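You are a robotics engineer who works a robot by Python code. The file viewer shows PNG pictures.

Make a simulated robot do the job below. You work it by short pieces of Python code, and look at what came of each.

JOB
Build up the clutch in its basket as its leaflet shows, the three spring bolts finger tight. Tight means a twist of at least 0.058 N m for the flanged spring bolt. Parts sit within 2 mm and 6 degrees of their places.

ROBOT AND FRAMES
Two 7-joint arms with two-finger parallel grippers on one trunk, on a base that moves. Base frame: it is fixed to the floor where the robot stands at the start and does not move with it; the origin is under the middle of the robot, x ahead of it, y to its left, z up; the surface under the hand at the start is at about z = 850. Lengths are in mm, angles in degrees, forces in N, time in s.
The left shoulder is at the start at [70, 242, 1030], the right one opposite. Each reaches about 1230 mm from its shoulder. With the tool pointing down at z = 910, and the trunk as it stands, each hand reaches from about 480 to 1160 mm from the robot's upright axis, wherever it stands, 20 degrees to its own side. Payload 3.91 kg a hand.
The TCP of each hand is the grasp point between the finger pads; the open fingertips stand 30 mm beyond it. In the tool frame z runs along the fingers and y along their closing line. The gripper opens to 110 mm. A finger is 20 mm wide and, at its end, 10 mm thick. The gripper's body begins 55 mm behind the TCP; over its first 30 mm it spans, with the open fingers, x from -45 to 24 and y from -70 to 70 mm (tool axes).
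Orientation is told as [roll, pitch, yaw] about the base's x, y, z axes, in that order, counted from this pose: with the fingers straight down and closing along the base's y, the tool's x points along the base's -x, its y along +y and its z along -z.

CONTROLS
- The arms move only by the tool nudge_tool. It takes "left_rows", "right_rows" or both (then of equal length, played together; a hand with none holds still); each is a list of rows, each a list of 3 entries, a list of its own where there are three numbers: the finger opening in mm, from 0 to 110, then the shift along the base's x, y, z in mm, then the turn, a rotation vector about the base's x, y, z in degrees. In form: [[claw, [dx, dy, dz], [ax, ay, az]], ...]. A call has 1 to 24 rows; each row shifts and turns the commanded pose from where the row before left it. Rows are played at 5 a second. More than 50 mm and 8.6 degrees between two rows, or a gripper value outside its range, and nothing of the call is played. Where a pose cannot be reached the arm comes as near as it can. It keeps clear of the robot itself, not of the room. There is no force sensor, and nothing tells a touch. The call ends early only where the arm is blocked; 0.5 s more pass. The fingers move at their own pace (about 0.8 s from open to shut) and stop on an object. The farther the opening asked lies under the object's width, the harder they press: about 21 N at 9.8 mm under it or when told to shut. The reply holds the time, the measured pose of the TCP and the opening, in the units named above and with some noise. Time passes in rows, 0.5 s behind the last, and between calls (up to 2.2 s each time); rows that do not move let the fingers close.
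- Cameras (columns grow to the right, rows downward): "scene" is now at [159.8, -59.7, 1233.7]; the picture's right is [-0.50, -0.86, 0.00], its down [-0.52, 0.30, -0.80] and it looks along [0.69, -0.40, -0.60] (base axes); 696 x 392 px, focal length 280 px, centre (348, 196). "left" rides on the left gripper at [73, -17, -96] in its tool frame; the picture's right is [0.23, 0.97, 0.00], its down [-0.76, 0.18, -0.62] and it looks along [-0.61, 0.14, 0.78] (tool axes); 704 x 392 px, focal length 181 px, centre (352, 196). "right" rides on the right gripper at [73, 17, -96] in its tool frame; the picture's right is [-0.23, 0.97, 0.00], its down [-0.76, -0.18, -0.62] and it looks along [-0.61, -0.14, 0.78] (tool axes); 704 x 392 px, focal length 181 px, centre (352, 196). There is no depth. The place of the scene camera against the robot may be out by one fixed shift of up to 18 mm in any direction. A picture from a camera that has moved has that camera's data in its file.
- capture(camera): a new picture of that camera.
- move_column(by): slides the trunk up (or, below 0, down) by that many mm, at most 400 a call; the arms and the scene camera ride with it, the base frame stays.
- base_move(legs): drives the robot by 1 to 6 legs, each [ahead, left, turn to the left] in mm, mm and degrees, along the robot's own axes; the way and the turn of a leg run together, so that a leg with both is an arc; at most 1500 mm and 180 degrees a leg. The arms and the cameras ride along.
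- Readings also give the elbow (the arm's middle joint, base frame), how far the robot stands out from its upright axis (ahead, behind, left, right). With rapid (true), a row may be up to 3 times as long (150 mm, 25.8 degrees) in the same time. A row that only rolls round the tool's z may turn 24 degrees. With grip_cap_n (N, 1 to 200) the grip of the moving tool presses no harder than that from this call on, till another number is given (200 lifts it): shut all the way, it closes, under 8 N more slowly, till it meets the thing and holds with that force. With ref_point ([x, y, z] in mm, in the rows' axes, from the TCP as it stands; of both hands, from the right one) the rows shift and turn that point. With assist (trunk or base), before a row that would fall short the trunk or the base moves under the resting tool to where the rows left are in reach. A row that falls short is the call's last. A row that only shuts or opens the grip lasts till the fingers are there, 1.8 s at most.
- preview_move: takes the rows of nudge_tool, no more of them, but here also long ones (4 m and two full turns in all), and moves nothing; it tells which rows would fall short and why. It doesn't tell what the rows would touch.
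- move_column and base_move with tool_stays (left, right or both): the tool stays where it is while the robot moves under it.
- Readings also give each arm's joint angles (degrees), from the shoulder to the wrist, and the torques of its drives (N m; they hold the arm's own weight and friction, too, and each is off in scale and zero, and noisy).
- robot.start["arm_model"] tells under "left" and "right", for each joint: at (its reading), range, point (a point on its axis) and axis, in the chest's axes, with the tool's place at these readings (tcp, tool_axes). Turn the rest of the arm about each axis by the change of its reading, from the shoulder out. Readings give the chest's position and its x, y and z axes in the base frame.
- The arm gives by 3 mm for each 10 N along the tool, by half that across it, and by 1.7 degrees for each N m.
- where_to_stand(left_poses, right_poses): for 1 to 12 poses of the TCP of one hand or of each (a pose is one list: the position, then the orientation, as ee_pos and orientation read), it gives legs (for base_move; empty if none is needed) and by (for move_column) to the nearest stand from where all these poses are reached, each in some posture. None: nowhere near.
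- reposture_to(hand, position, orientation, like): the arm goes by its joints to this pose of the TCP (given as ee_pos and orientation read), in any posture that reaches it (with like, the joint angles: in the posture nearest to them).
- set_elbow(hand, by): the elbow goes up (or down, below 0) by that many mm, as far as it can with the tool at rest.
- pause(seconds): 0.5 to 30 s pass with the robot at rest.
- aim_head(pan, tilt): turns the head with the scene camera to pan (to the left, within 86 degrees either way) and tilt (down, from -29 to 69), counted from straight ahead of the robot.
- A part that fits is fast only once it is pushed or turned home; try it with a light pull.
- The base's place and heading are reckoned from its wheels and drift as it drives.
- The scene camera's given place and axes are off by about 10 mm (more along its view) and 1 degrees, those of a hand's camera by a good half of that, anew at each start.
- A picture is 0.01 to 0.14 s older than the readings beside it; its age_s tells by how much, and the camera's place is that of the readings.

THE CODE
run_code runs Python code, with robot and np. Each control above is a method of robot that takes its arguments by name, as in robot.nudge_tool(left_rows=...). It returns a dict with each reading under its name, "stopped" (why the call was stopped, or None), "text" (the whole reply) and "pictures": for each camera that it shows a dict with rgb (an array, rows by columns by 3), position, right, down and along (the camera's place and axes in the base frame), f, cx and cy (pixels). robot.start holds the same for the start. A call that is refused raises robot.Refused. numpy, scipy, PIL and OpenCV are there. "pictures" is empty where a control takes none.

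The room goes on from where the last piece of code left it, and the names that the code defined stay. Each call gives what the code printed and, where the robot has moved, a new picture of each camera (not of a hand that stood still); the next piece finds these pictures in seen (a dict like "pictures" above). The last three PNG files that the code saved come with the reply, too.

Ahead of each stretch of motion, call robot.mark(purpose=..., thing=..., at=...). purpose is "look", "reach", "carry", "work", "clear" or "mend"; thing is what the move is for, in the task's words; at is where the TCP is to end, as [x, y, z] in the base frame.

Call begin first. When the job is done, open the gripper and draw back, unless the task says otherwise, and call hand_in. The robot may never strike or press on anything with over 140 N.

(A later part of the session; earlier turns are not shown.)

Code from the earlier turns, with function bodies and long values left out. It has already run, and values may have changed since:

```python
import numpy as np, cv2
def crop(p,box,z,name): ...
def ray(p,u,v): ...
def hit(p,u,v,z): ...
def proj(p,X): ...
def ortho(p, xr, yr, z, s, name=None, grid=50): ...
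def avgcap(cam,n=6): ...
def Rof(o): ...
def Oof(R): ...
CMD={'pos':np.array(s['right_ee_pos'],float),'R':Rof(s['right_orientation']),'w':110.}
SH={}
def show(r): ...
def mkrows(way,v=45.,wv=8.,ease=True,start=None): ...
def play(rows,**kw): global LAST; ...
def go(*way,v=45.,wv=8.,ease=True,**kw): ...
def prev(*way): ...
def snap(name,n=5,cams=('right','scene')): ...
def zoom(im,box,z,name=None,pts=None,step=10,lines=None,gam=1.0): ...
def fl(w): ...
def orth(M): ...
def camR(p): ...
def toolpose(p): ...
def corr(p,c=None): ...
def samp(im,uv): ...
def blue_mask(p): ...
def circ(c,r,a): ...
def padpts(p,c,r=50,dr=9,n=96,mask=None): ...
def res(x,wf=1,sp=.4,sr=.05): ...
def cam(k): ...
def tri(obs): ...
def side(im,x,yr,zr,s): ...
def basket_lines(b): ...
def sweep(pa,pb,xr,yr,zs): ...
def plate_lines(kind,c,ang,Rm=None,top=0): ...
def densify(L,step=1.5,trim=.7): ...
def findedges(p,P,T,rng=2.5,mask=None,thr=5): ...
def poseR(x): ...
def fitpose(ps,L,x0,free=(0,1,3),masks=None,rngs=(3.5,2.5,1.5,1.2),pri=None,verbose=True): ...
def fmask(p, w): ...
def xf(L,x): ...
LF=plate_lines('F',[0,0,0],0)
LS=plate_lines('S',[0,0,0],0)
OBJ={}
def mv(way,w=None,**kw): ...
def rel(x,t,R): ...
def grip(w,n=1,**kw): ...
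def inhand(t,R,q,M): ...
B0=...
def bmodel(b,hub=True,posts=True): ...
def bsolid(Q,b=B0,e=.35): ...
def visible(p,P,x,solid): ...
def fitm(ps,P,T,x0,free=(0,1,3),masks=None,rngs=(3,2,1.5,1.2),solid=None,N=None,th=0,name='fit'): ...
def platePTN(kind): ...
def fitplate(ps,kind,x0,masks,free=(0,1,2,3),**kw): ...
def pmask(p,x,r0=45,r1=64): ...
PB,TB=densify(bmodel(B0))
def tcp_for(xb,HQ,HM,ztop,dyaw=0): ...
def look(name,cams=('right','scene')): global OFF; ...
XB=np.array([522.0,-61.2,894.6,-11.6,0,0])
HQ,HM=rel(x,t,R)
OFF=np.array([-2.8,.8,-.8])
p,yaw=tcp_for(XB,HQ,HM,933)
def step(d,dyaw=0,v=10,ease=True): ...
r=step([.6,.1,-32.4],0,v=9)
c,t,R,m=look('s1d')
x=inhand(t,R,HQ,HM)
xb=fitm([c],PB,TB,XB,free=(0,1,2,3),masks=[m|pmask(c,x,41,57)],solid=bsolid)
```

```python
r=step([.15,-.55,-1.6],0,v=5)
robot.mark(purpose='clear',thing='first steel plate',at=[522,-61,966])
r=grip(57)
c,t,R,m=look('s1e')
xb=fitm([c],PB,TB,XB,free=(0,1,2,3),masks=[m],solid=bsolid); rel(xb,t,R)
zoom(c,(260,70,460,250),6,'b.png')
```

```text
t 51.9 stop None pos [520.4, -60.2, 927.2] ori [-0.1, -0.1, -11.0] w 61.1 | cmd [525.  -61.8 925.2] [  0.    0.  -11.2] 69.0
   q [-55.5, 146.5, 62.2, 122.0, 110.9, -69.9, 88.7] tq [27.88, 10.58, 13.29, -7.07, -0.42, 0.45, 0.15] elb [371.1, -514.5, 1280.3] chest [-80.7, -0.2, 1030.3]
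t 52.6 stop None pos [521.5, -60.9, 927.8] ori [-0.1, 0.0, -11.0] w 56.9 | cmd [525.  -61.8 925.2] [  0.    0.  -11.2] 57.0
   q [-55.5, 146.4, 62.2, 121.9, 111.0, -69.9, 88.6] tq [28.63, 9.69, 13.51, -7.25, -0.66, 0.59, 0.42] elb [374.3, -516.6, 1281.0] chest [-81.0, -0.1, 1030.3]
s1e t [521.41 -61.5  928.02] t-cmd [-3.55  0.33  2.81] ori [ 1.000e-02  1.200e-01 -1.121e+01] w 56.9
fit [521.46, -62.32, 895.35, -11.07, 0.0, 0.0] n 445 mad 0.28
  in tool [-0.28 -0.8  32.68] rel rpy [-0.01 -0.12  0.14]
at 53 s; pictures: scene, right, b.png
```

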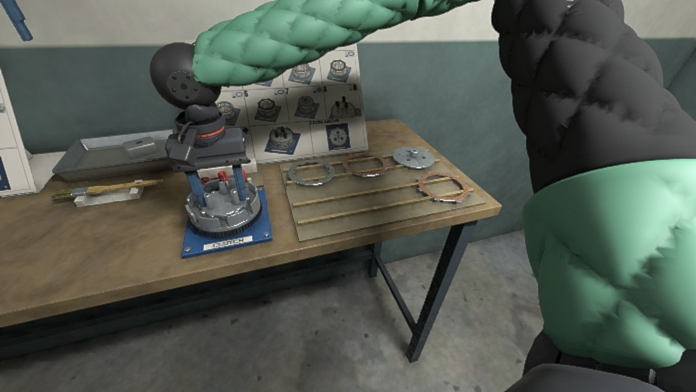

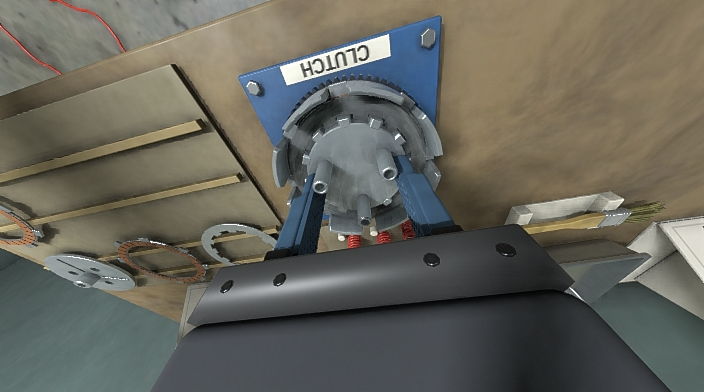

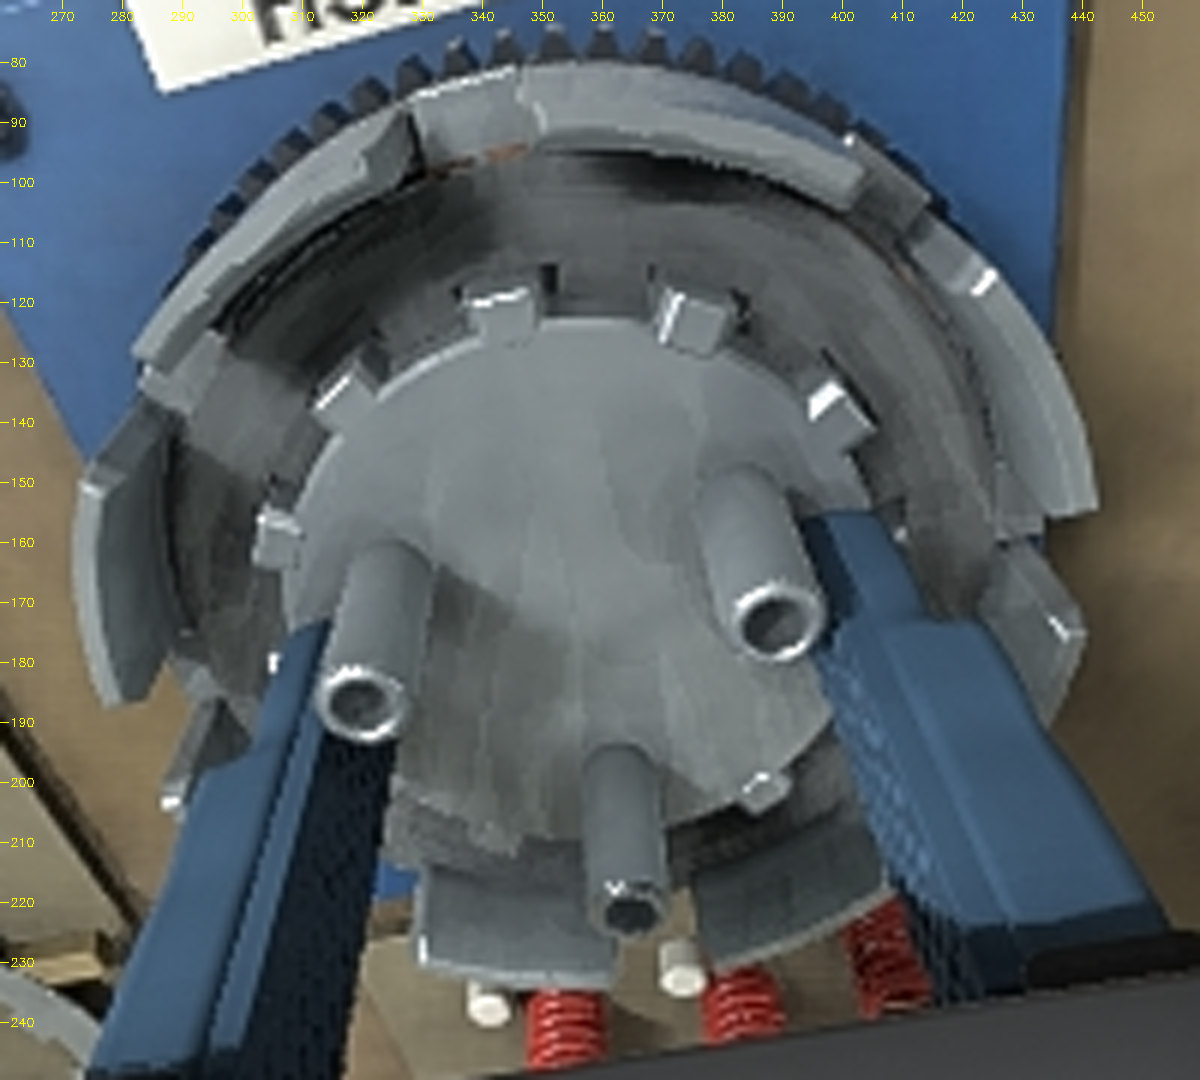

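```python
def mvw(way,ws,**kw):
    rows=mkrows([(np.array(q[0],float)-OFF,q[1] if np.ndim(q[1]) else [0,0,q[1]],None)+tuple(q[2:]) for q in way],**kw)
    w=CMD['w']
    for i,rw in enumerate(rows):
        w=ws.get(i,w); rw[0]=float(w)
    pr=robot.preview_move(right_rows=rows[:24])['text']
    if 'every row' not in pr: print('NOT PLAYED',pr); return None
    return play(rows)
r=step([0,0,42],0,v=20)
c,t,R,m=look('s1f')
xb=fitm([c],PB,TB,XB,free=(0,1,2,3),masks=[m],solid=bsolid)
xx=fitplate([c],'S',[*xb[:2],xb[2]-8,xb[3]],[m],free=range(6),solid=lambda Q:bsolid(Q+[0,0,-8]))
zoom(c,(260,50,460,220),6,'b.png')
OFF=np.array([-2.8,0,.5])
robot.mark(purpose='reach',thing='second friction plate',at=[565,-405,888])
r=mvw([([530,-170,967],-9),([562,-392,940],-1),([565.5,-405.5,912],-1,25),([565.5,-405.5,888.5],-1,14)],{4:61})
c,t,R,m=look('f2a')
x=fitplate([c],'F',OBJ['F2'],[m],rngs=(4,3,2,1.5,1.2)); rel(x,t,R)
zoom(c,(240,60,480,250),5,'a.png',lines=[proj(c,l) for l in xf(LF,x)])
```

```text
t 53.8 stop None pos [524.1, -59.7, 967.1] ori [-0.1, 0.0, -11.1] w 56.7 | cmd [525.  -61.8 967.2] [  0.    0.  -11.2] 57.0
   q [-53.0, 146.0, 64.1, 120.7, 114.6, -72.7, 87.0] tq [31.92, 10.33, 18.65, -7.95, -0.03, 0.33, 0.16] elb [360.6, -518.8, 1295.1] chest [-80.2, 0.5, 1027.1]
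s1f t [523.54 -59.04 967.7 ] t-cmd [-1.41  2.79  0.48] ori [ -0.02   0.09 -11.14] w 56.7
fit [521.96, -60.54, 894.78, -11.4, 0.0, 0.0] n 602 mad 0.29
S [521.38, -61.56, 890.44, -13.42, 4.72, -1.61] n 232 mad 0.35
t 57.2 stop None pos [565.2, -404.5, 887.8] ori [0.0, -0.3, -0.7] w 60.9 | cmd [ 568.3 -405.5  888. ] [-0.  0. -1.] 61.0
   q [-48.5, 114.4, 46.7, 118.1, 101.6, -78.1, 45.9] tq [24.23, 30.9, 21.9, -4.24, -0.06, 0.44, 0.25] elb [179.3, -725.7, 1174.4] chest [-80.5, -3.0, 1029.2]
f2a t [ 564.66 -405.    887.86] t-cmd [-3.64  0.5  -0.14] ori [ 0.03 -0.18 -0.9 ] w 60.9
F [565.36, -406.33, 862.66, 10.91, 0.0, 0.0] n 340 mad 0.24
  in tool [-0.63 -1.33 25.21] rel rpy [1.000e-02 1.800e-01 1.181e+01]
at 57 s; pictures: scene, right, b.png, a.png
```

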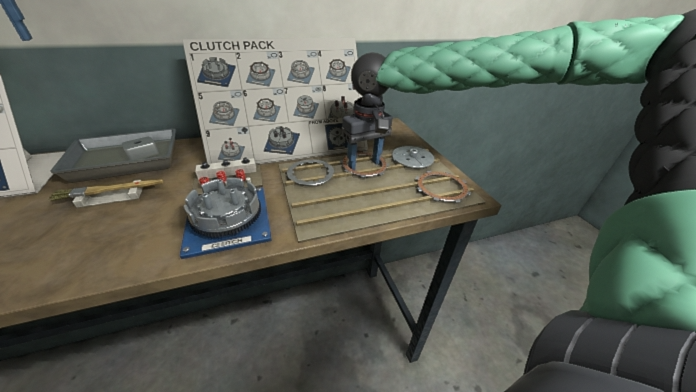

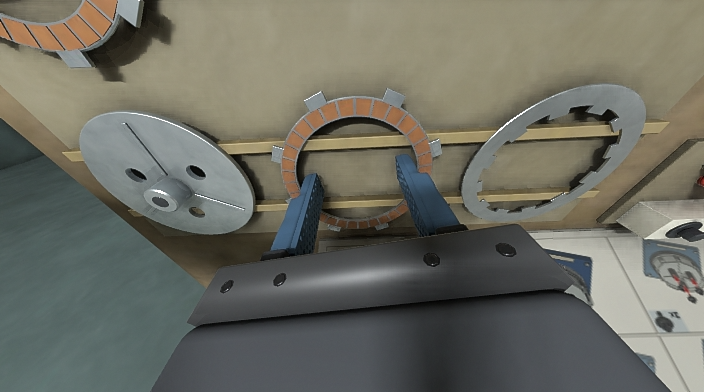

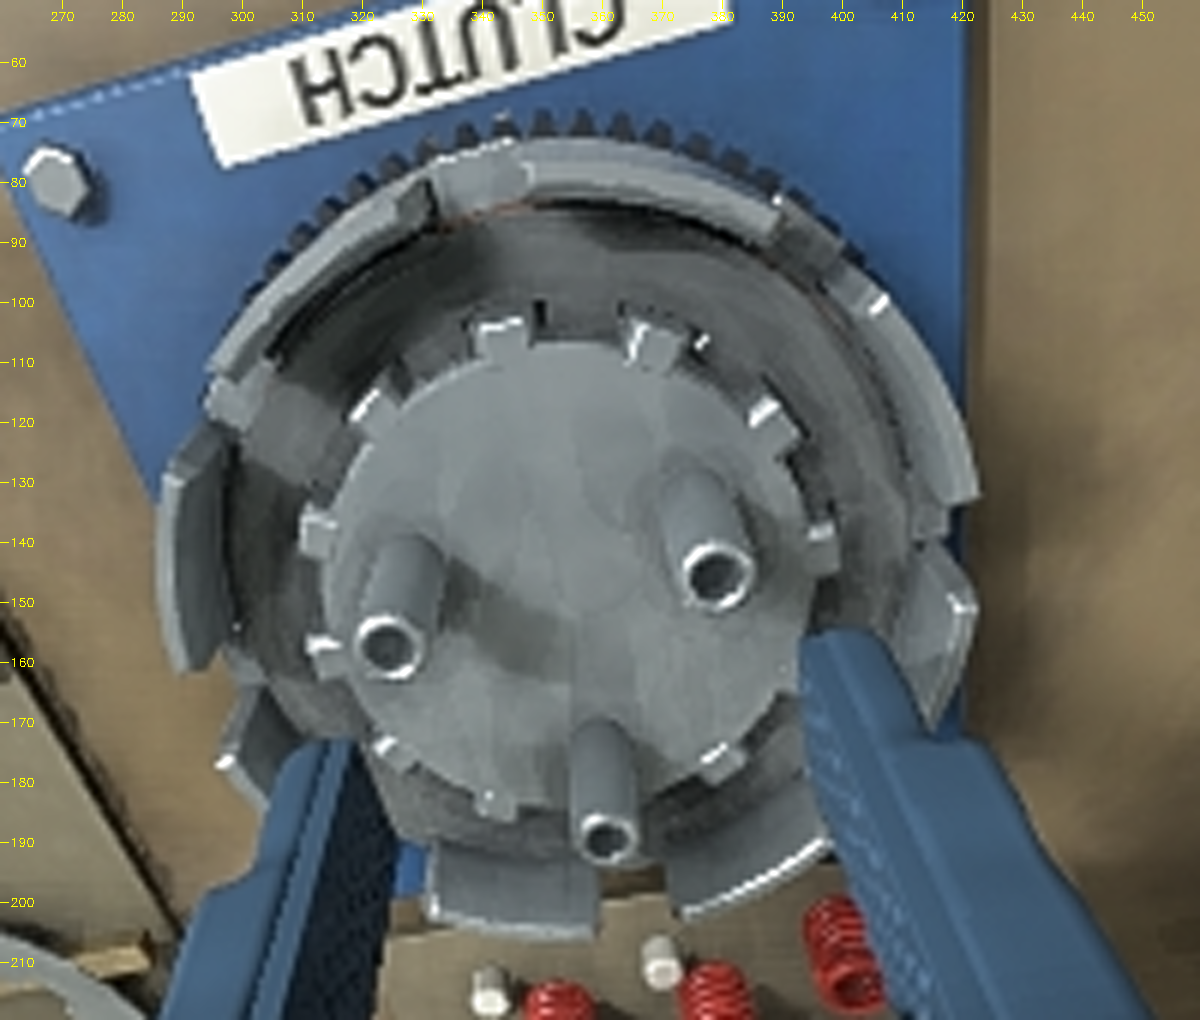

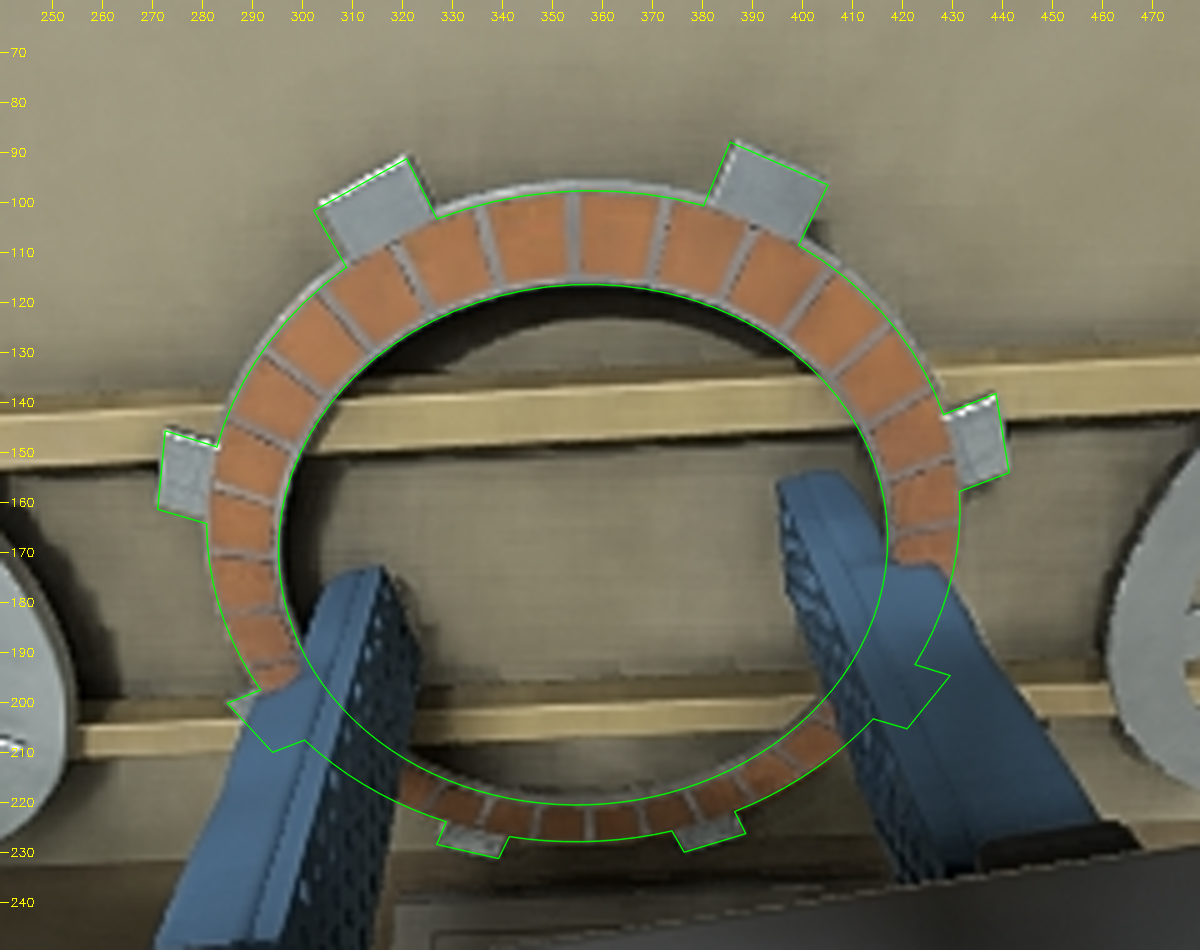

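```python
HQ,HM=rel(x,t,R)
r=grip(80)
if r['right_width']<77:
    robot.mark(purpose='carry',thing='second friction plate',at=[522,-61,928])
    p=CMD['pos']+OFF
    r=mvw([([p[0],p[1],912],-1,22),([552,-370,950],-5),([505,-190,968],-23.3)],{},v=42)
c,t,R,m=look('f2b')
x=fitplate([c],'F',inhand(t,R,[HQ[0],-.5,HQ[2]],HM),[m],free=range(6)); HQ,HM=rel(x,t,R)
xb=fitm([c],PB,TB,XB,free=(0,1,2,3),masks=[m|pmask(c,x)],solid=bsolid)
zoom(c,(400,20,620,200),6,'a.png',lines=[proj(c,l) for l in xf(LS,[*xb[:2],xb[2]-8,xb[3]])],gam=.7)
zoom(c,(400,20,620,200),6,'b.png',gam=.7)
cc=corr(SH['s1f']['rc'])
zoom(cc,(270,60,440,210),7,'c.png',lines=[proj(cc,l) for l in xf(LS,[521.96,-60.54,894.78-8,-11.4])],gam=.7)
```

```text
in tool [-0.63 -1.33 25.21] rel rpy [1.000e-02 1.800e-01 1.181e+01]
t 62.4 stop None pos [565.4, -404.7, 888.1] ori [0.1, -0.2, -0.7] w 71.8 | cmd [ 568.3 -405.5  888. ] [-0.  0. -1.] 80.0
   q [-48.5, 114.5, 46.7, 118.0, 101.7, -78.1, 45.9] tq [24.74, 31.2, 21.35, -5.44, -0.12, 0.35, 0.25] elb [177.9, -721.6, 1174.4] chest [-80.5, -2.9, 1029.2]
t 64.8 stop None pos [504.0, -188.0, 967.9] ori [0.0, 0.0, -23.1] w 71.8 | cmd [ 507.8 -190.   967.5] [  0.    0.  -23.3] 80.0
   q [-44.8, 133.4, 53.8, 126.9, 113.4, -72.9, 90.0] tq [26.25, 20.86, 17.56, -8.44, 0.05, 0.39, 0.17] elb [271.0, -615.7, 1295.2] chest [-80.5, -1.8, 1030.6]
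f2b t [ 503.34 -188.05  967.59] t-cmd [-4.46  1.95  0.09] ori [-1.000e-01 -1.000e-02 -2.317e+01] w 71.8
F [502.92, -188.38, 942.15, -11.28, -0.54, -0.05] n 334 mad 0.28
  in tool [ 0.26 -0.42 25.44] rel rpy [-0.42 -0.16 11.89]
fit [521.2, -62.13, 894.73, -11.62, 0.0, 0.0] n 478 mad 0.36
at 66 s; pictures: scene, right, a.png, b.png, c.png
```

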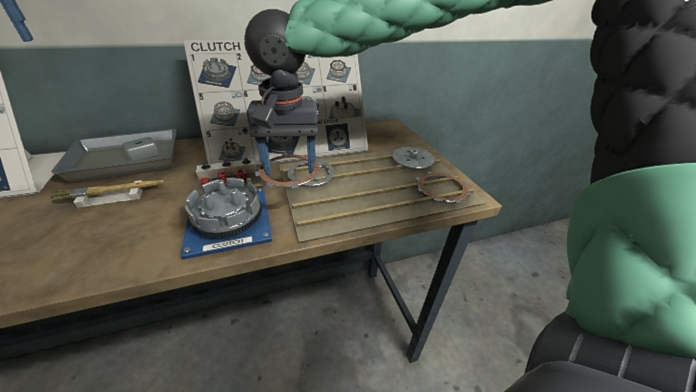

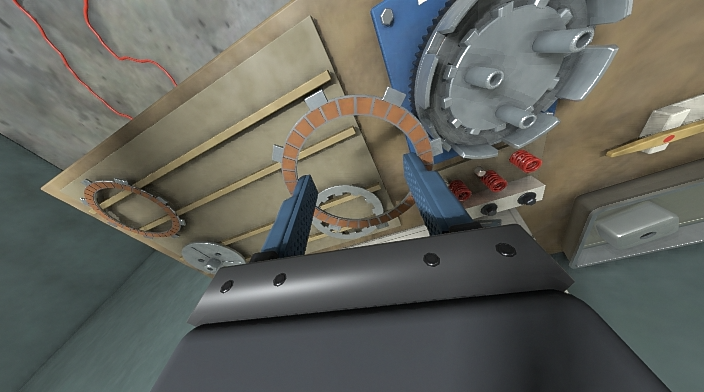

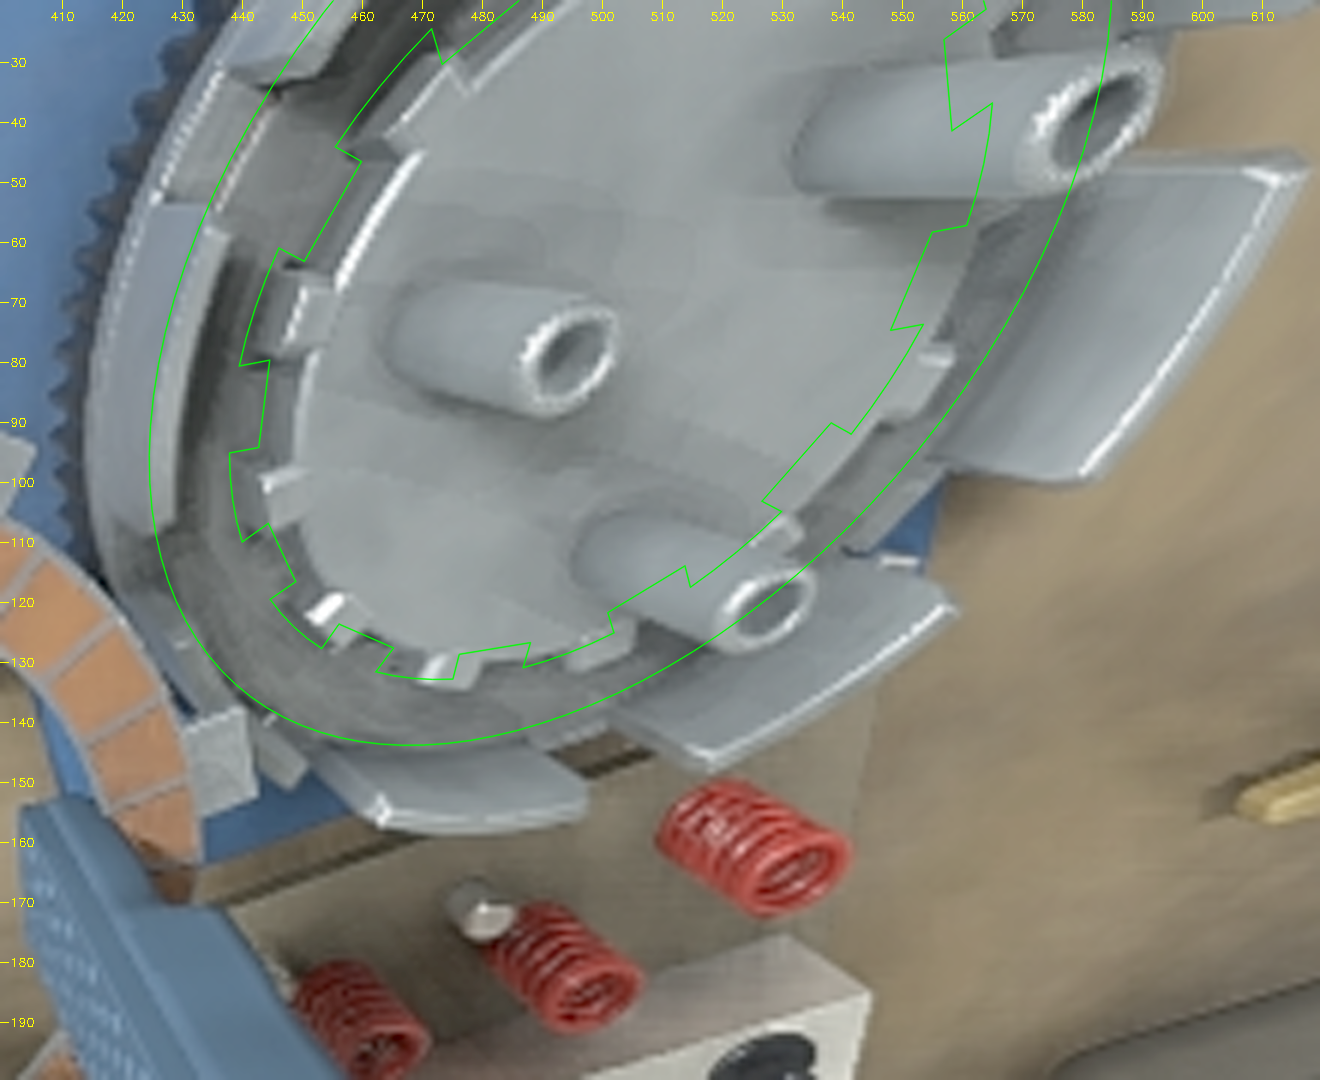

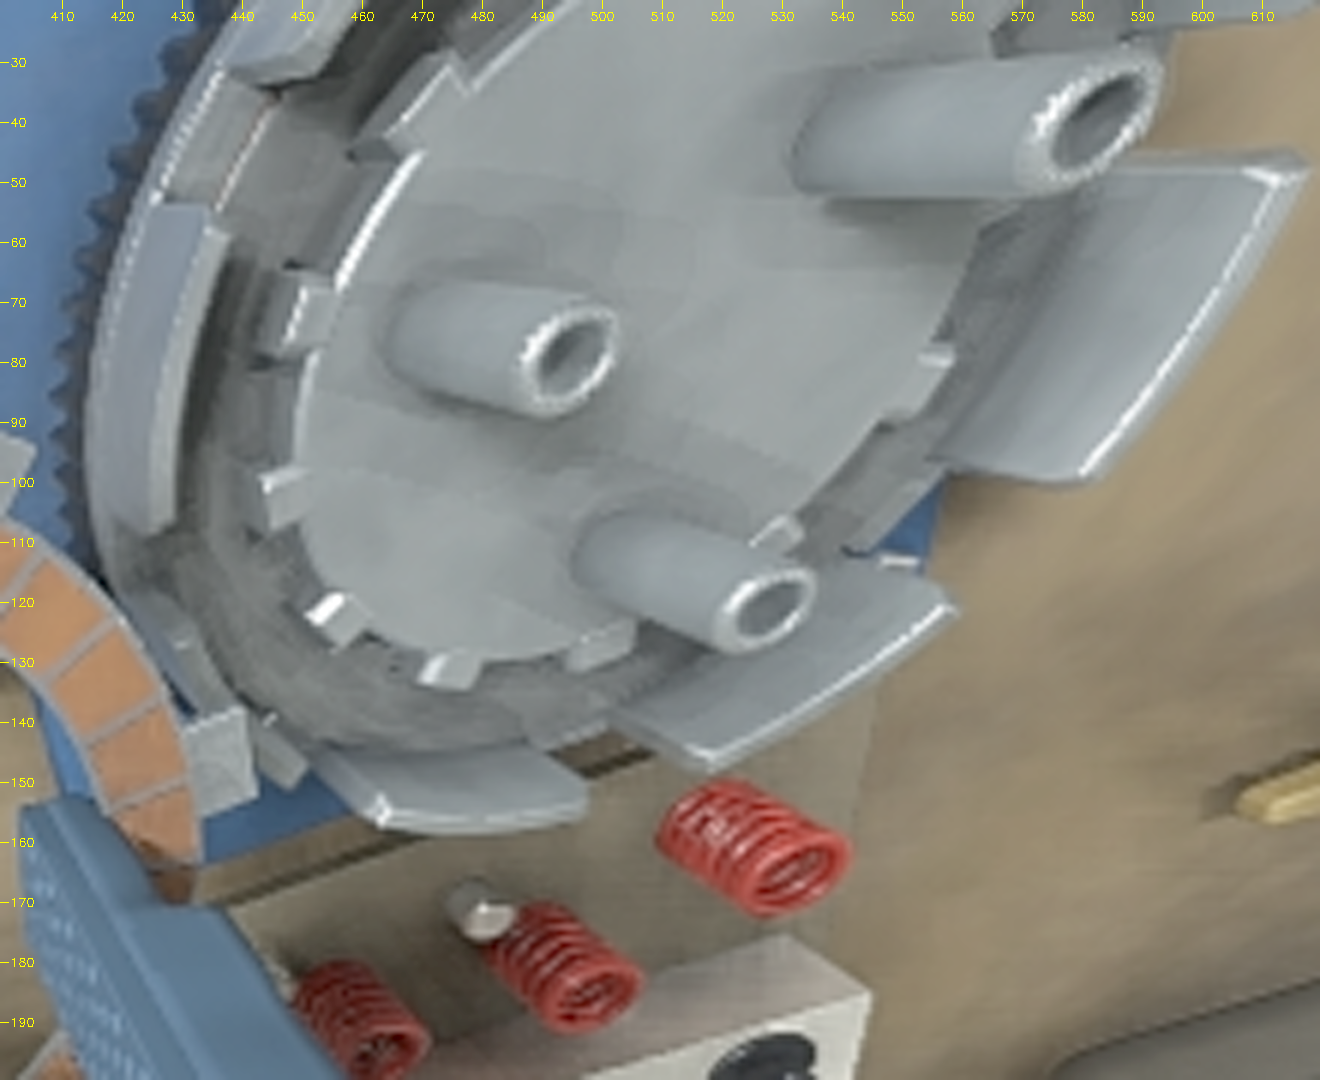

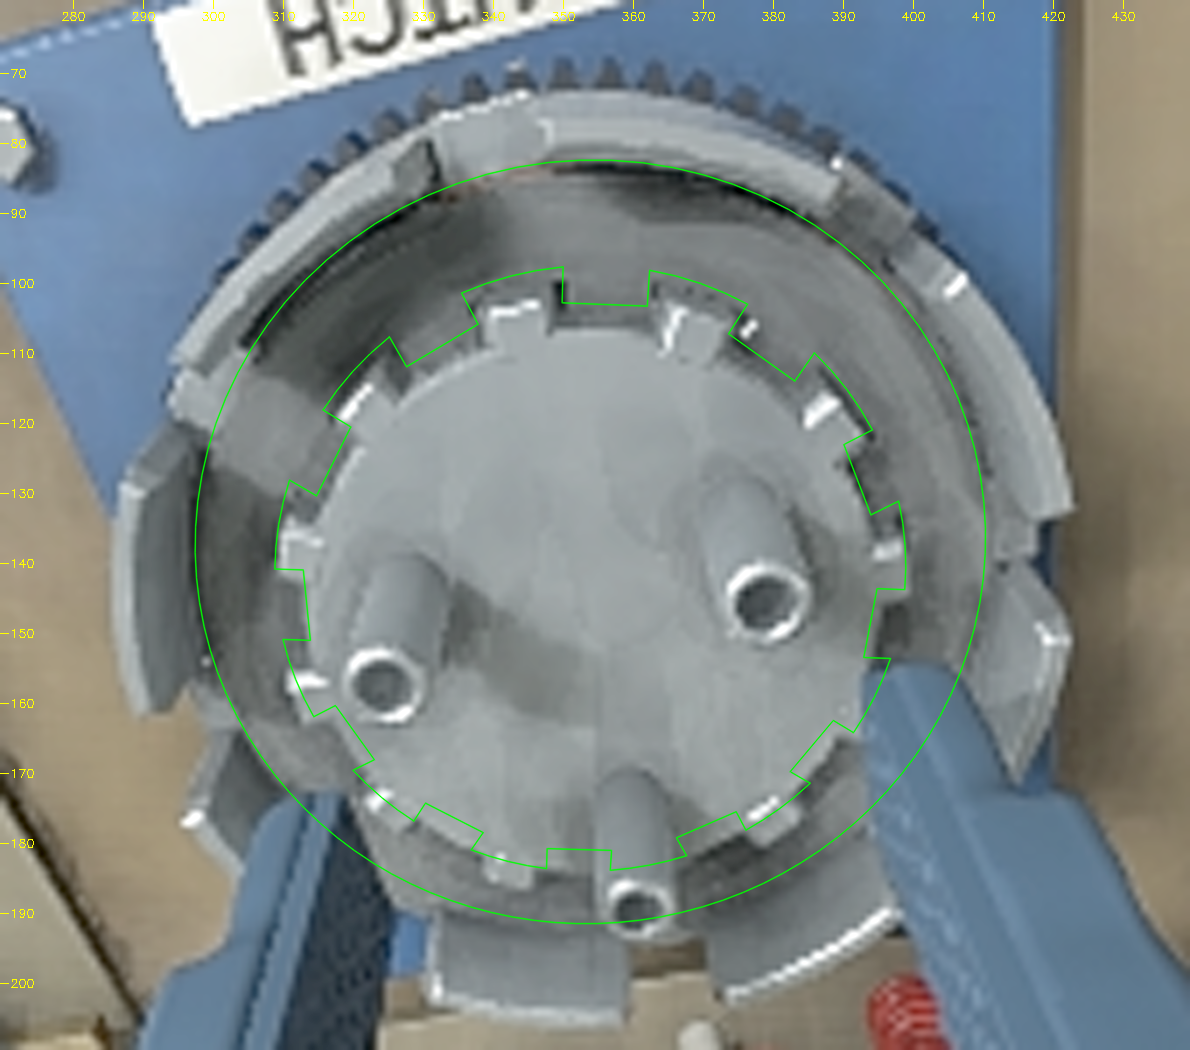

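```python
XB=np.array([521.9,-61.4,894.7,-11.5,0,0])
OFF=np.array([-3.0,1.2,0])
p,yaw=tcp_for(XB,HQ,HM,914.5); print(p,yaw)
r=mvw([([p[0]-2,p[1]-10,968],yaw),([p[0],p[1],959],yaw,20),(p,yaw,12)],{},v=40)
def meas(name,kind,r0):
    global c,t,R,m,x,xb
    c,t,R,m=look(name)
    x=fitplate([c],kind,inhand(t,R,HQ,HM),[m],rngs=(2,1.5,1.2)); rel(x,t,R)
    xb=fitm([c],PB,TB,XB,free=(0,1,2,3),masks=[m|pmask(c,x,r0,57)],solid=bsolid)
    print('d',(xb-x).round(2))
    zoom(c,(260,70,460,250),6,'a.png',lines=[proj(c,l) for l in xf(bmodel(B0),xb)],pts=fitm.E[0][1])
meas('f2c','F',45)
```

```text
[522.30783673 -61.11661014 939.93956761] -23.387932765359416
t 70.7 stop None pos [523.0, -60.4, 941.7] ori [-0.1, 0.0, -23.1] w 71.9 | cmd [525.3 -62.3 939.9] [  0.    0.  -23.4] 80.0
   q [-54.2, 146.4, 62.6, 121.6, 112.3, -70.8, 100.0] tq [32.18, 9.48, 17.69, -7.76, 0.08, 0.33, 0.18] elb [367.5, -517.4, 1287.6] chest [-78.9, 1.6, 1027.9]
f2c t [523.07 -61.36 941.16] t-cmd [-2.24  0.96  1.22] ori [ -0.14  -0.03 -23.25] w 71.9
F [522.63, -61.92, 915.94, -11.6, 0.0, 0.0] n 340 mad 0.26
  in tool [ 0.19 -0.62 25.23] rel rpy [ 0.15  0.   11.65]
fit [522.03, -61.99, 894.87, -11.8, 0.0, 0.0] n 320 mad 0.33
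d [ -0.6   -0.07 -21.06  -0.2    0.     0.  ]
at 72 s; pictures: scene, right, a.png
```

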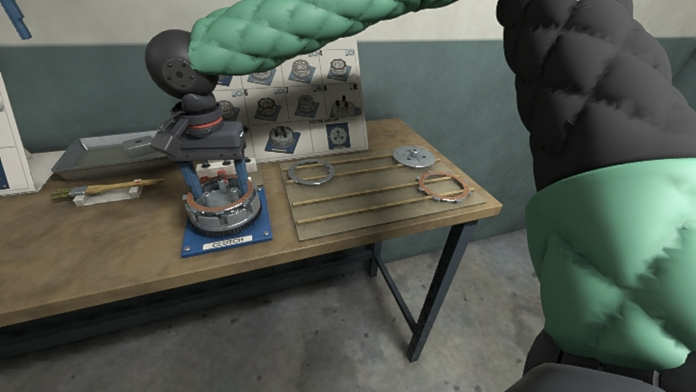

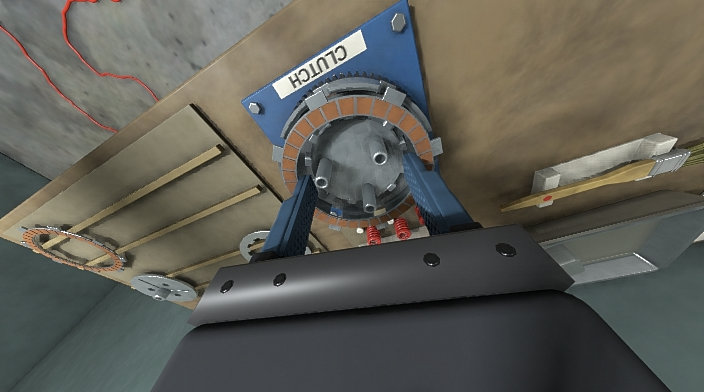

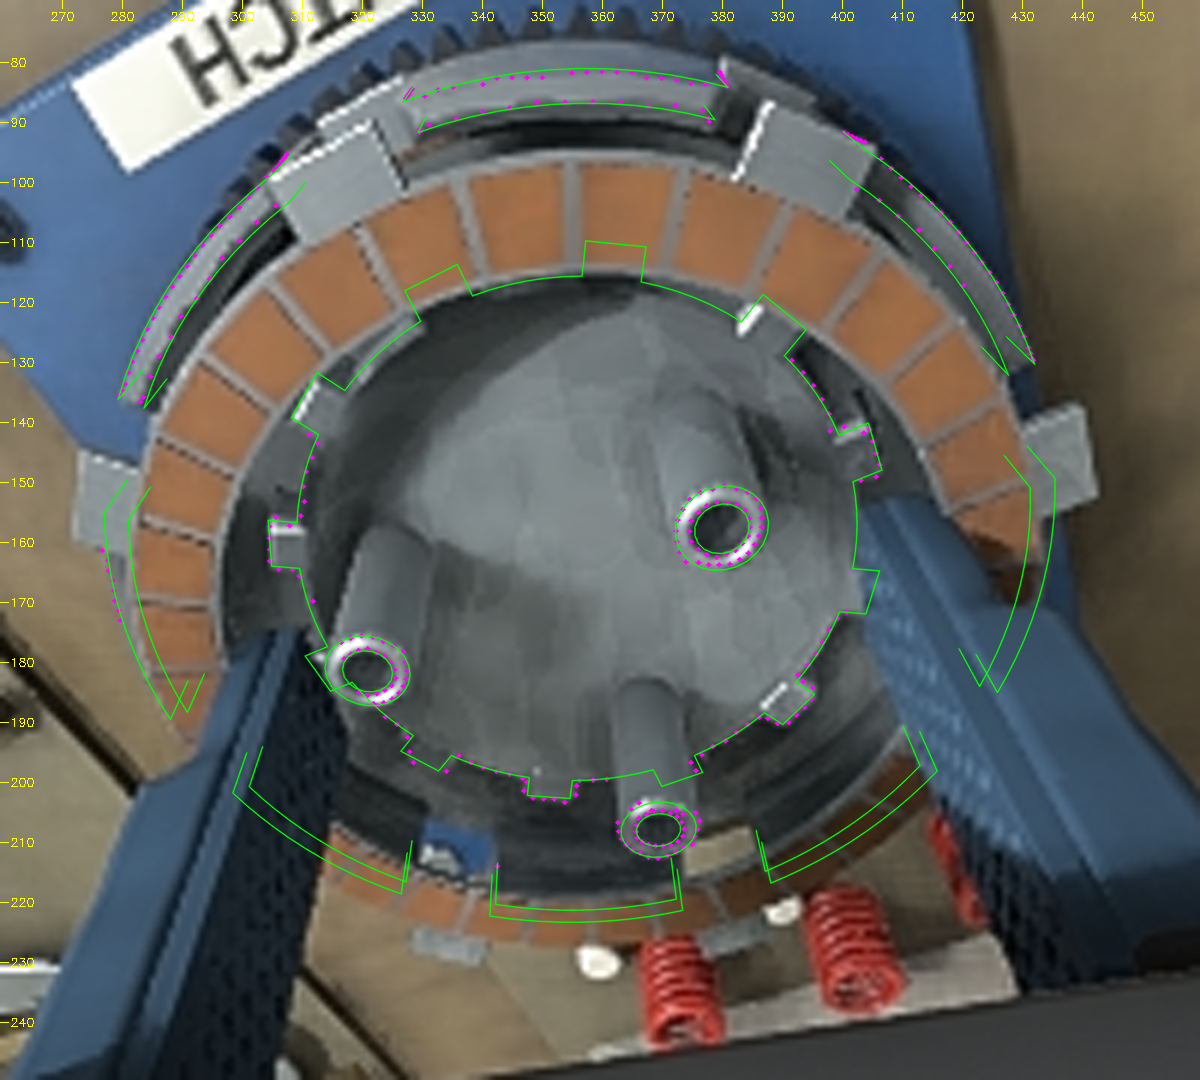

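```python
r=step([-.6,-.1,-12.8],0,v=4.5,ease=False)
meas('f2d','F',45)
q,M=rel(x,t,R); hb,_=rel(xb,t,R)
x6=fitplate([c],'F',x,[m],free=range(6))
if abs(q[2]-HQ[2])<1 and np.hypot(*(xb-x)[:2])<1.5 and max(abs(x6[4:]))<1.6:
    robot.mark(purpose='clear',thing='second friction plate',at=[522,-61,968])
    grip(66); step([0,0,40],0,v=20)
    c,t,R,m=look('f2e')
    xb=fitm([c],PB,TB,XB,free=(0,1,2,3),masks=[m],solid=bsolid)
    xx=fitplate([c],'F',[*xb[:2],xb[2]-5,xb[3]],[m],free=range(6),solid=lambda Q:bsolid(Q+[0,0,-5]))
    zoom(c,(260,50,460,220),6,'b.png',lines=[proj(c,l) for l in xf(LF,xx)])
```

```text
t 74.9 stop None pos [521.5, -60.4, 928.3] ori [0.0, 0.0, -23.1] w 71.9 | cmd [524.7 -62.4 927.1] [  0.    0.  -23.4] 80.0
   q [-54.8, 146.6, 61.7, 122.0, 111.2, -69.6, 100.5] tq [29.97, 10.66, 18.02, -6.77, -0.03, 0.18, 0.28] elb [371.4, -515.2, 1287.5] chest [-79.2, 1.6, 1028.0]
f2d t [521.96 -60.88 927.22] t-cmd [-2.75  1.53  0.08] ori [ -0.1    0.04 -23.26] w 71.9
F [521.42, -61.45, 902.31, -11.12, 0.0, 0.0] n 340 mad 0.26
  in tool [ 0.25 -0.69 24.91] rel rpy [ 0.09 -0.06 12.14]
fit [521.46, -61.25, 894.5, -10.56, 0.0, 0.0] n 421 mad 0.31
d [ 0.04  0.2  -7.8   0.56  0.    0.  ]
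  in tool [ 0.25 -0.69 24.91] rel rpy [ 0.09 -0.06 12.14]
  in tool [ 0.29 -0.48 32.72] rel rpy [ 0.09 -0.06 12.7 ]
F [521.59, -61.35, 902.47, -10.94, -0.41, 0.58] n 336 mad 0.21
t 76.7 stop None pos [521.3, -60.5, 928.3] ori [0.0, 0.1, -23.1] w 65.9 | cmd [524.7 -62.4 927.1] [  0.    0.  -23.4] 66.0
   q [-54.8, 146.5, 61.7, 122.0, 111.3, -69.6, 100.5] tq [32.46, 10.0, 17.12, -5.84, 0.01, 0.39, 0.18] elb [371.4, -515.2, 1287.5] chest [-79.0, 1.5, 1027.9]
t 77.6 stop None pos [521.9, -61.0, 970.3] ori [0.0, 0.1, -23.1] w 66.0 | cmd [524.7 -62.4 967.1] [  0.    0.  -23.4] 66.0
   q [-53.0, 145.8, 64.1, 121.0, 114.4, -72.8, 99.2] tq [31.36, 10.15, 18.07, -9.41, 0.0, 0.32, 0.17] elb [361.6, -521.6, 1296.1] chest [-79.6, -0.1, 1029.3]
f2e t [522.   -61.   970.23] t-cmd [-2.71  1.41  3.09] ori [ -0.07  -0.03 -23.2 ] w 66.0
fit [522.04, -61.25, 895.3, -10.94, 0.0, 0.0] n 596 mad 0.3
F [522.89, -61.45, 890.05, -11.72, -0.42, -0.17] n 366 mad 0.29
at 78 s; pictures: scene, right, a.png, b.png
```

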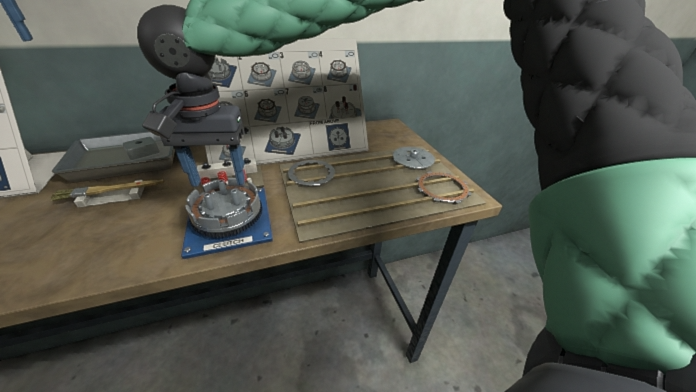

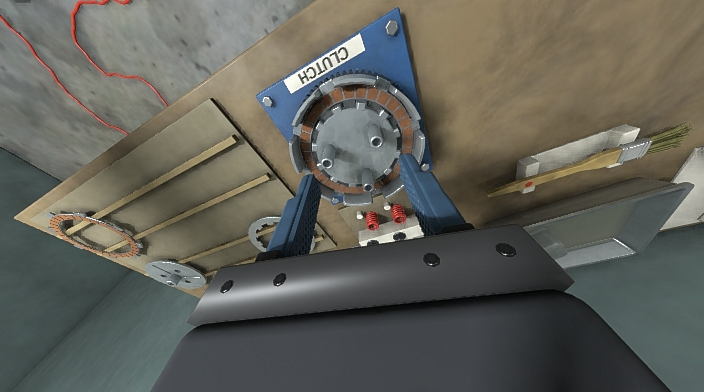

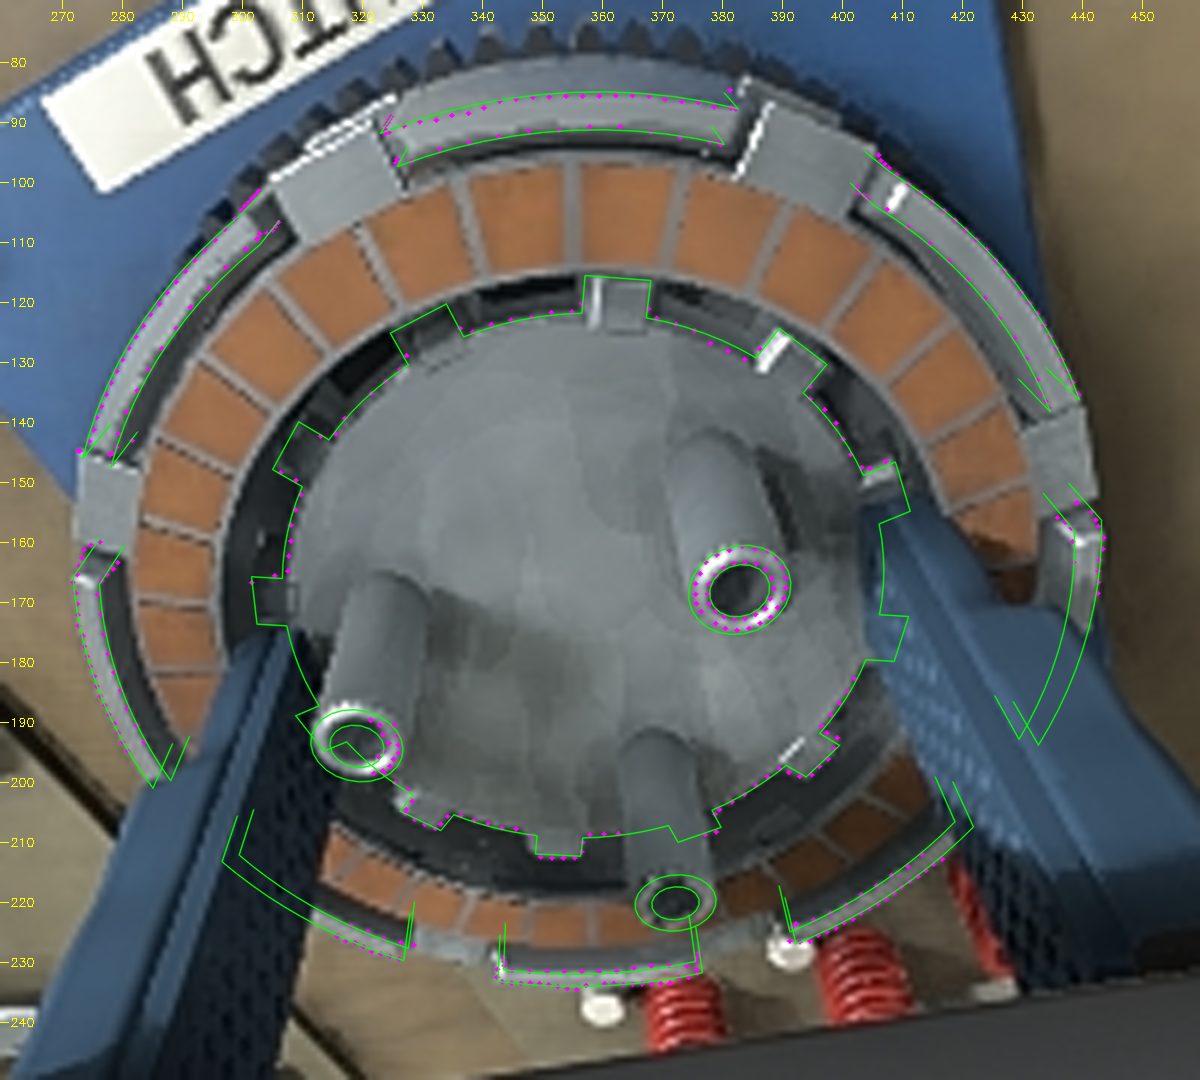

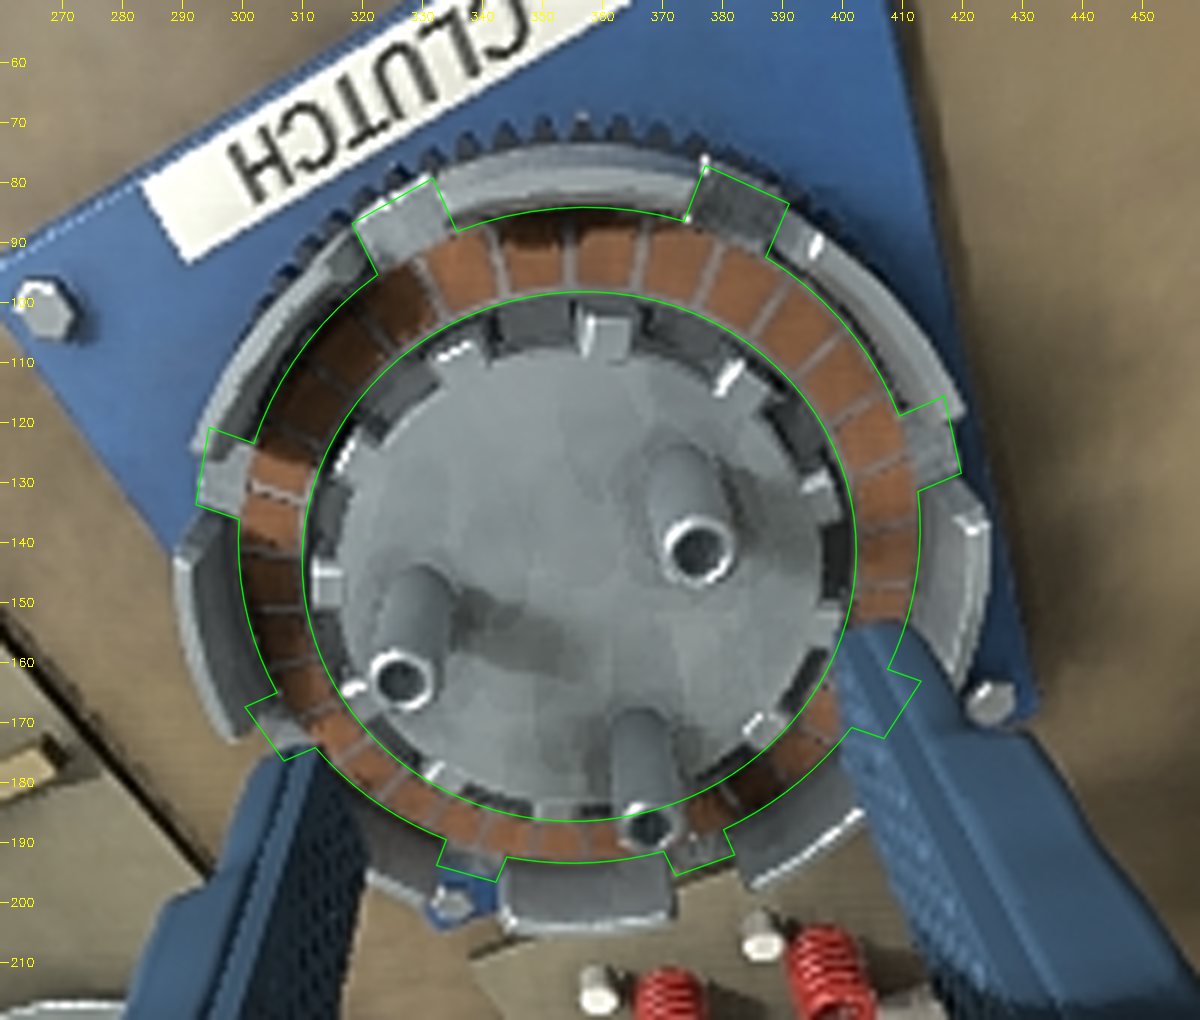

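```python
fitplate([c],'S',OBJ['S2']+[0,0,.8,0,0,0],[m],free=(0,1,3))
OFF=np.array([-3.2,.5,.3])
robot.mark(purpose='reach',thing='second steel plate',at=[592,-268,889])
r=mvw([([550,-165,966],-15),([590,-260,938],-8.4),([592.3,-268.2,912],-8.4,25),([592.3,-268.2,889.2],-8.4,14)],{2:50})
c,t,R,m=look('s2a')
x=fitplate([c],'S',OBJ['S2'],[m],rngs=(4,3,2,1.5,1.2)); HQ,HM=rel(x,t,R)
zoom(c,(240,60,480,250),5,'a.png',lines=[proj(c,l) for l in xf(LS,x)])
```

```text
S [592.93, -270.02, 863.22, -9.18, 0.0, 0.0] n 140 mad 0.16
t 80.4 stop None pos [591.1, -266.0, 889.4] ori [0.3, -0.1, -8.5] w 50.2 | cmd [ 595.5 -268.7  888.9] [-0.   0.  -8.4] 50.0
   q [-52.1, 129.9, 49.1, 117.4, 106.6, -70.6, 64.4] tq [29.1, 20.41, 19.5, -5.77, 0.0, 0.34, 0.18] elb [281.8, -640.1, 1238.1] chest [-81.1, -2.3, 1030.6]
s2a t [ 591.55 -266.43  889.73] t-cmd [-3.95  2.27  0.83] ori [ 0.25 -0.02 -8.47] w 50.2
S [591.9, -268.48, 862.8, -8.24, 0.0, 0.0] n 309 mad 0.23
  in tool [-0.64 -2.09 26.92] rel rpy [-0.25  0.02  0.23]
at 80 s; pictures: scene, right, a.png
```

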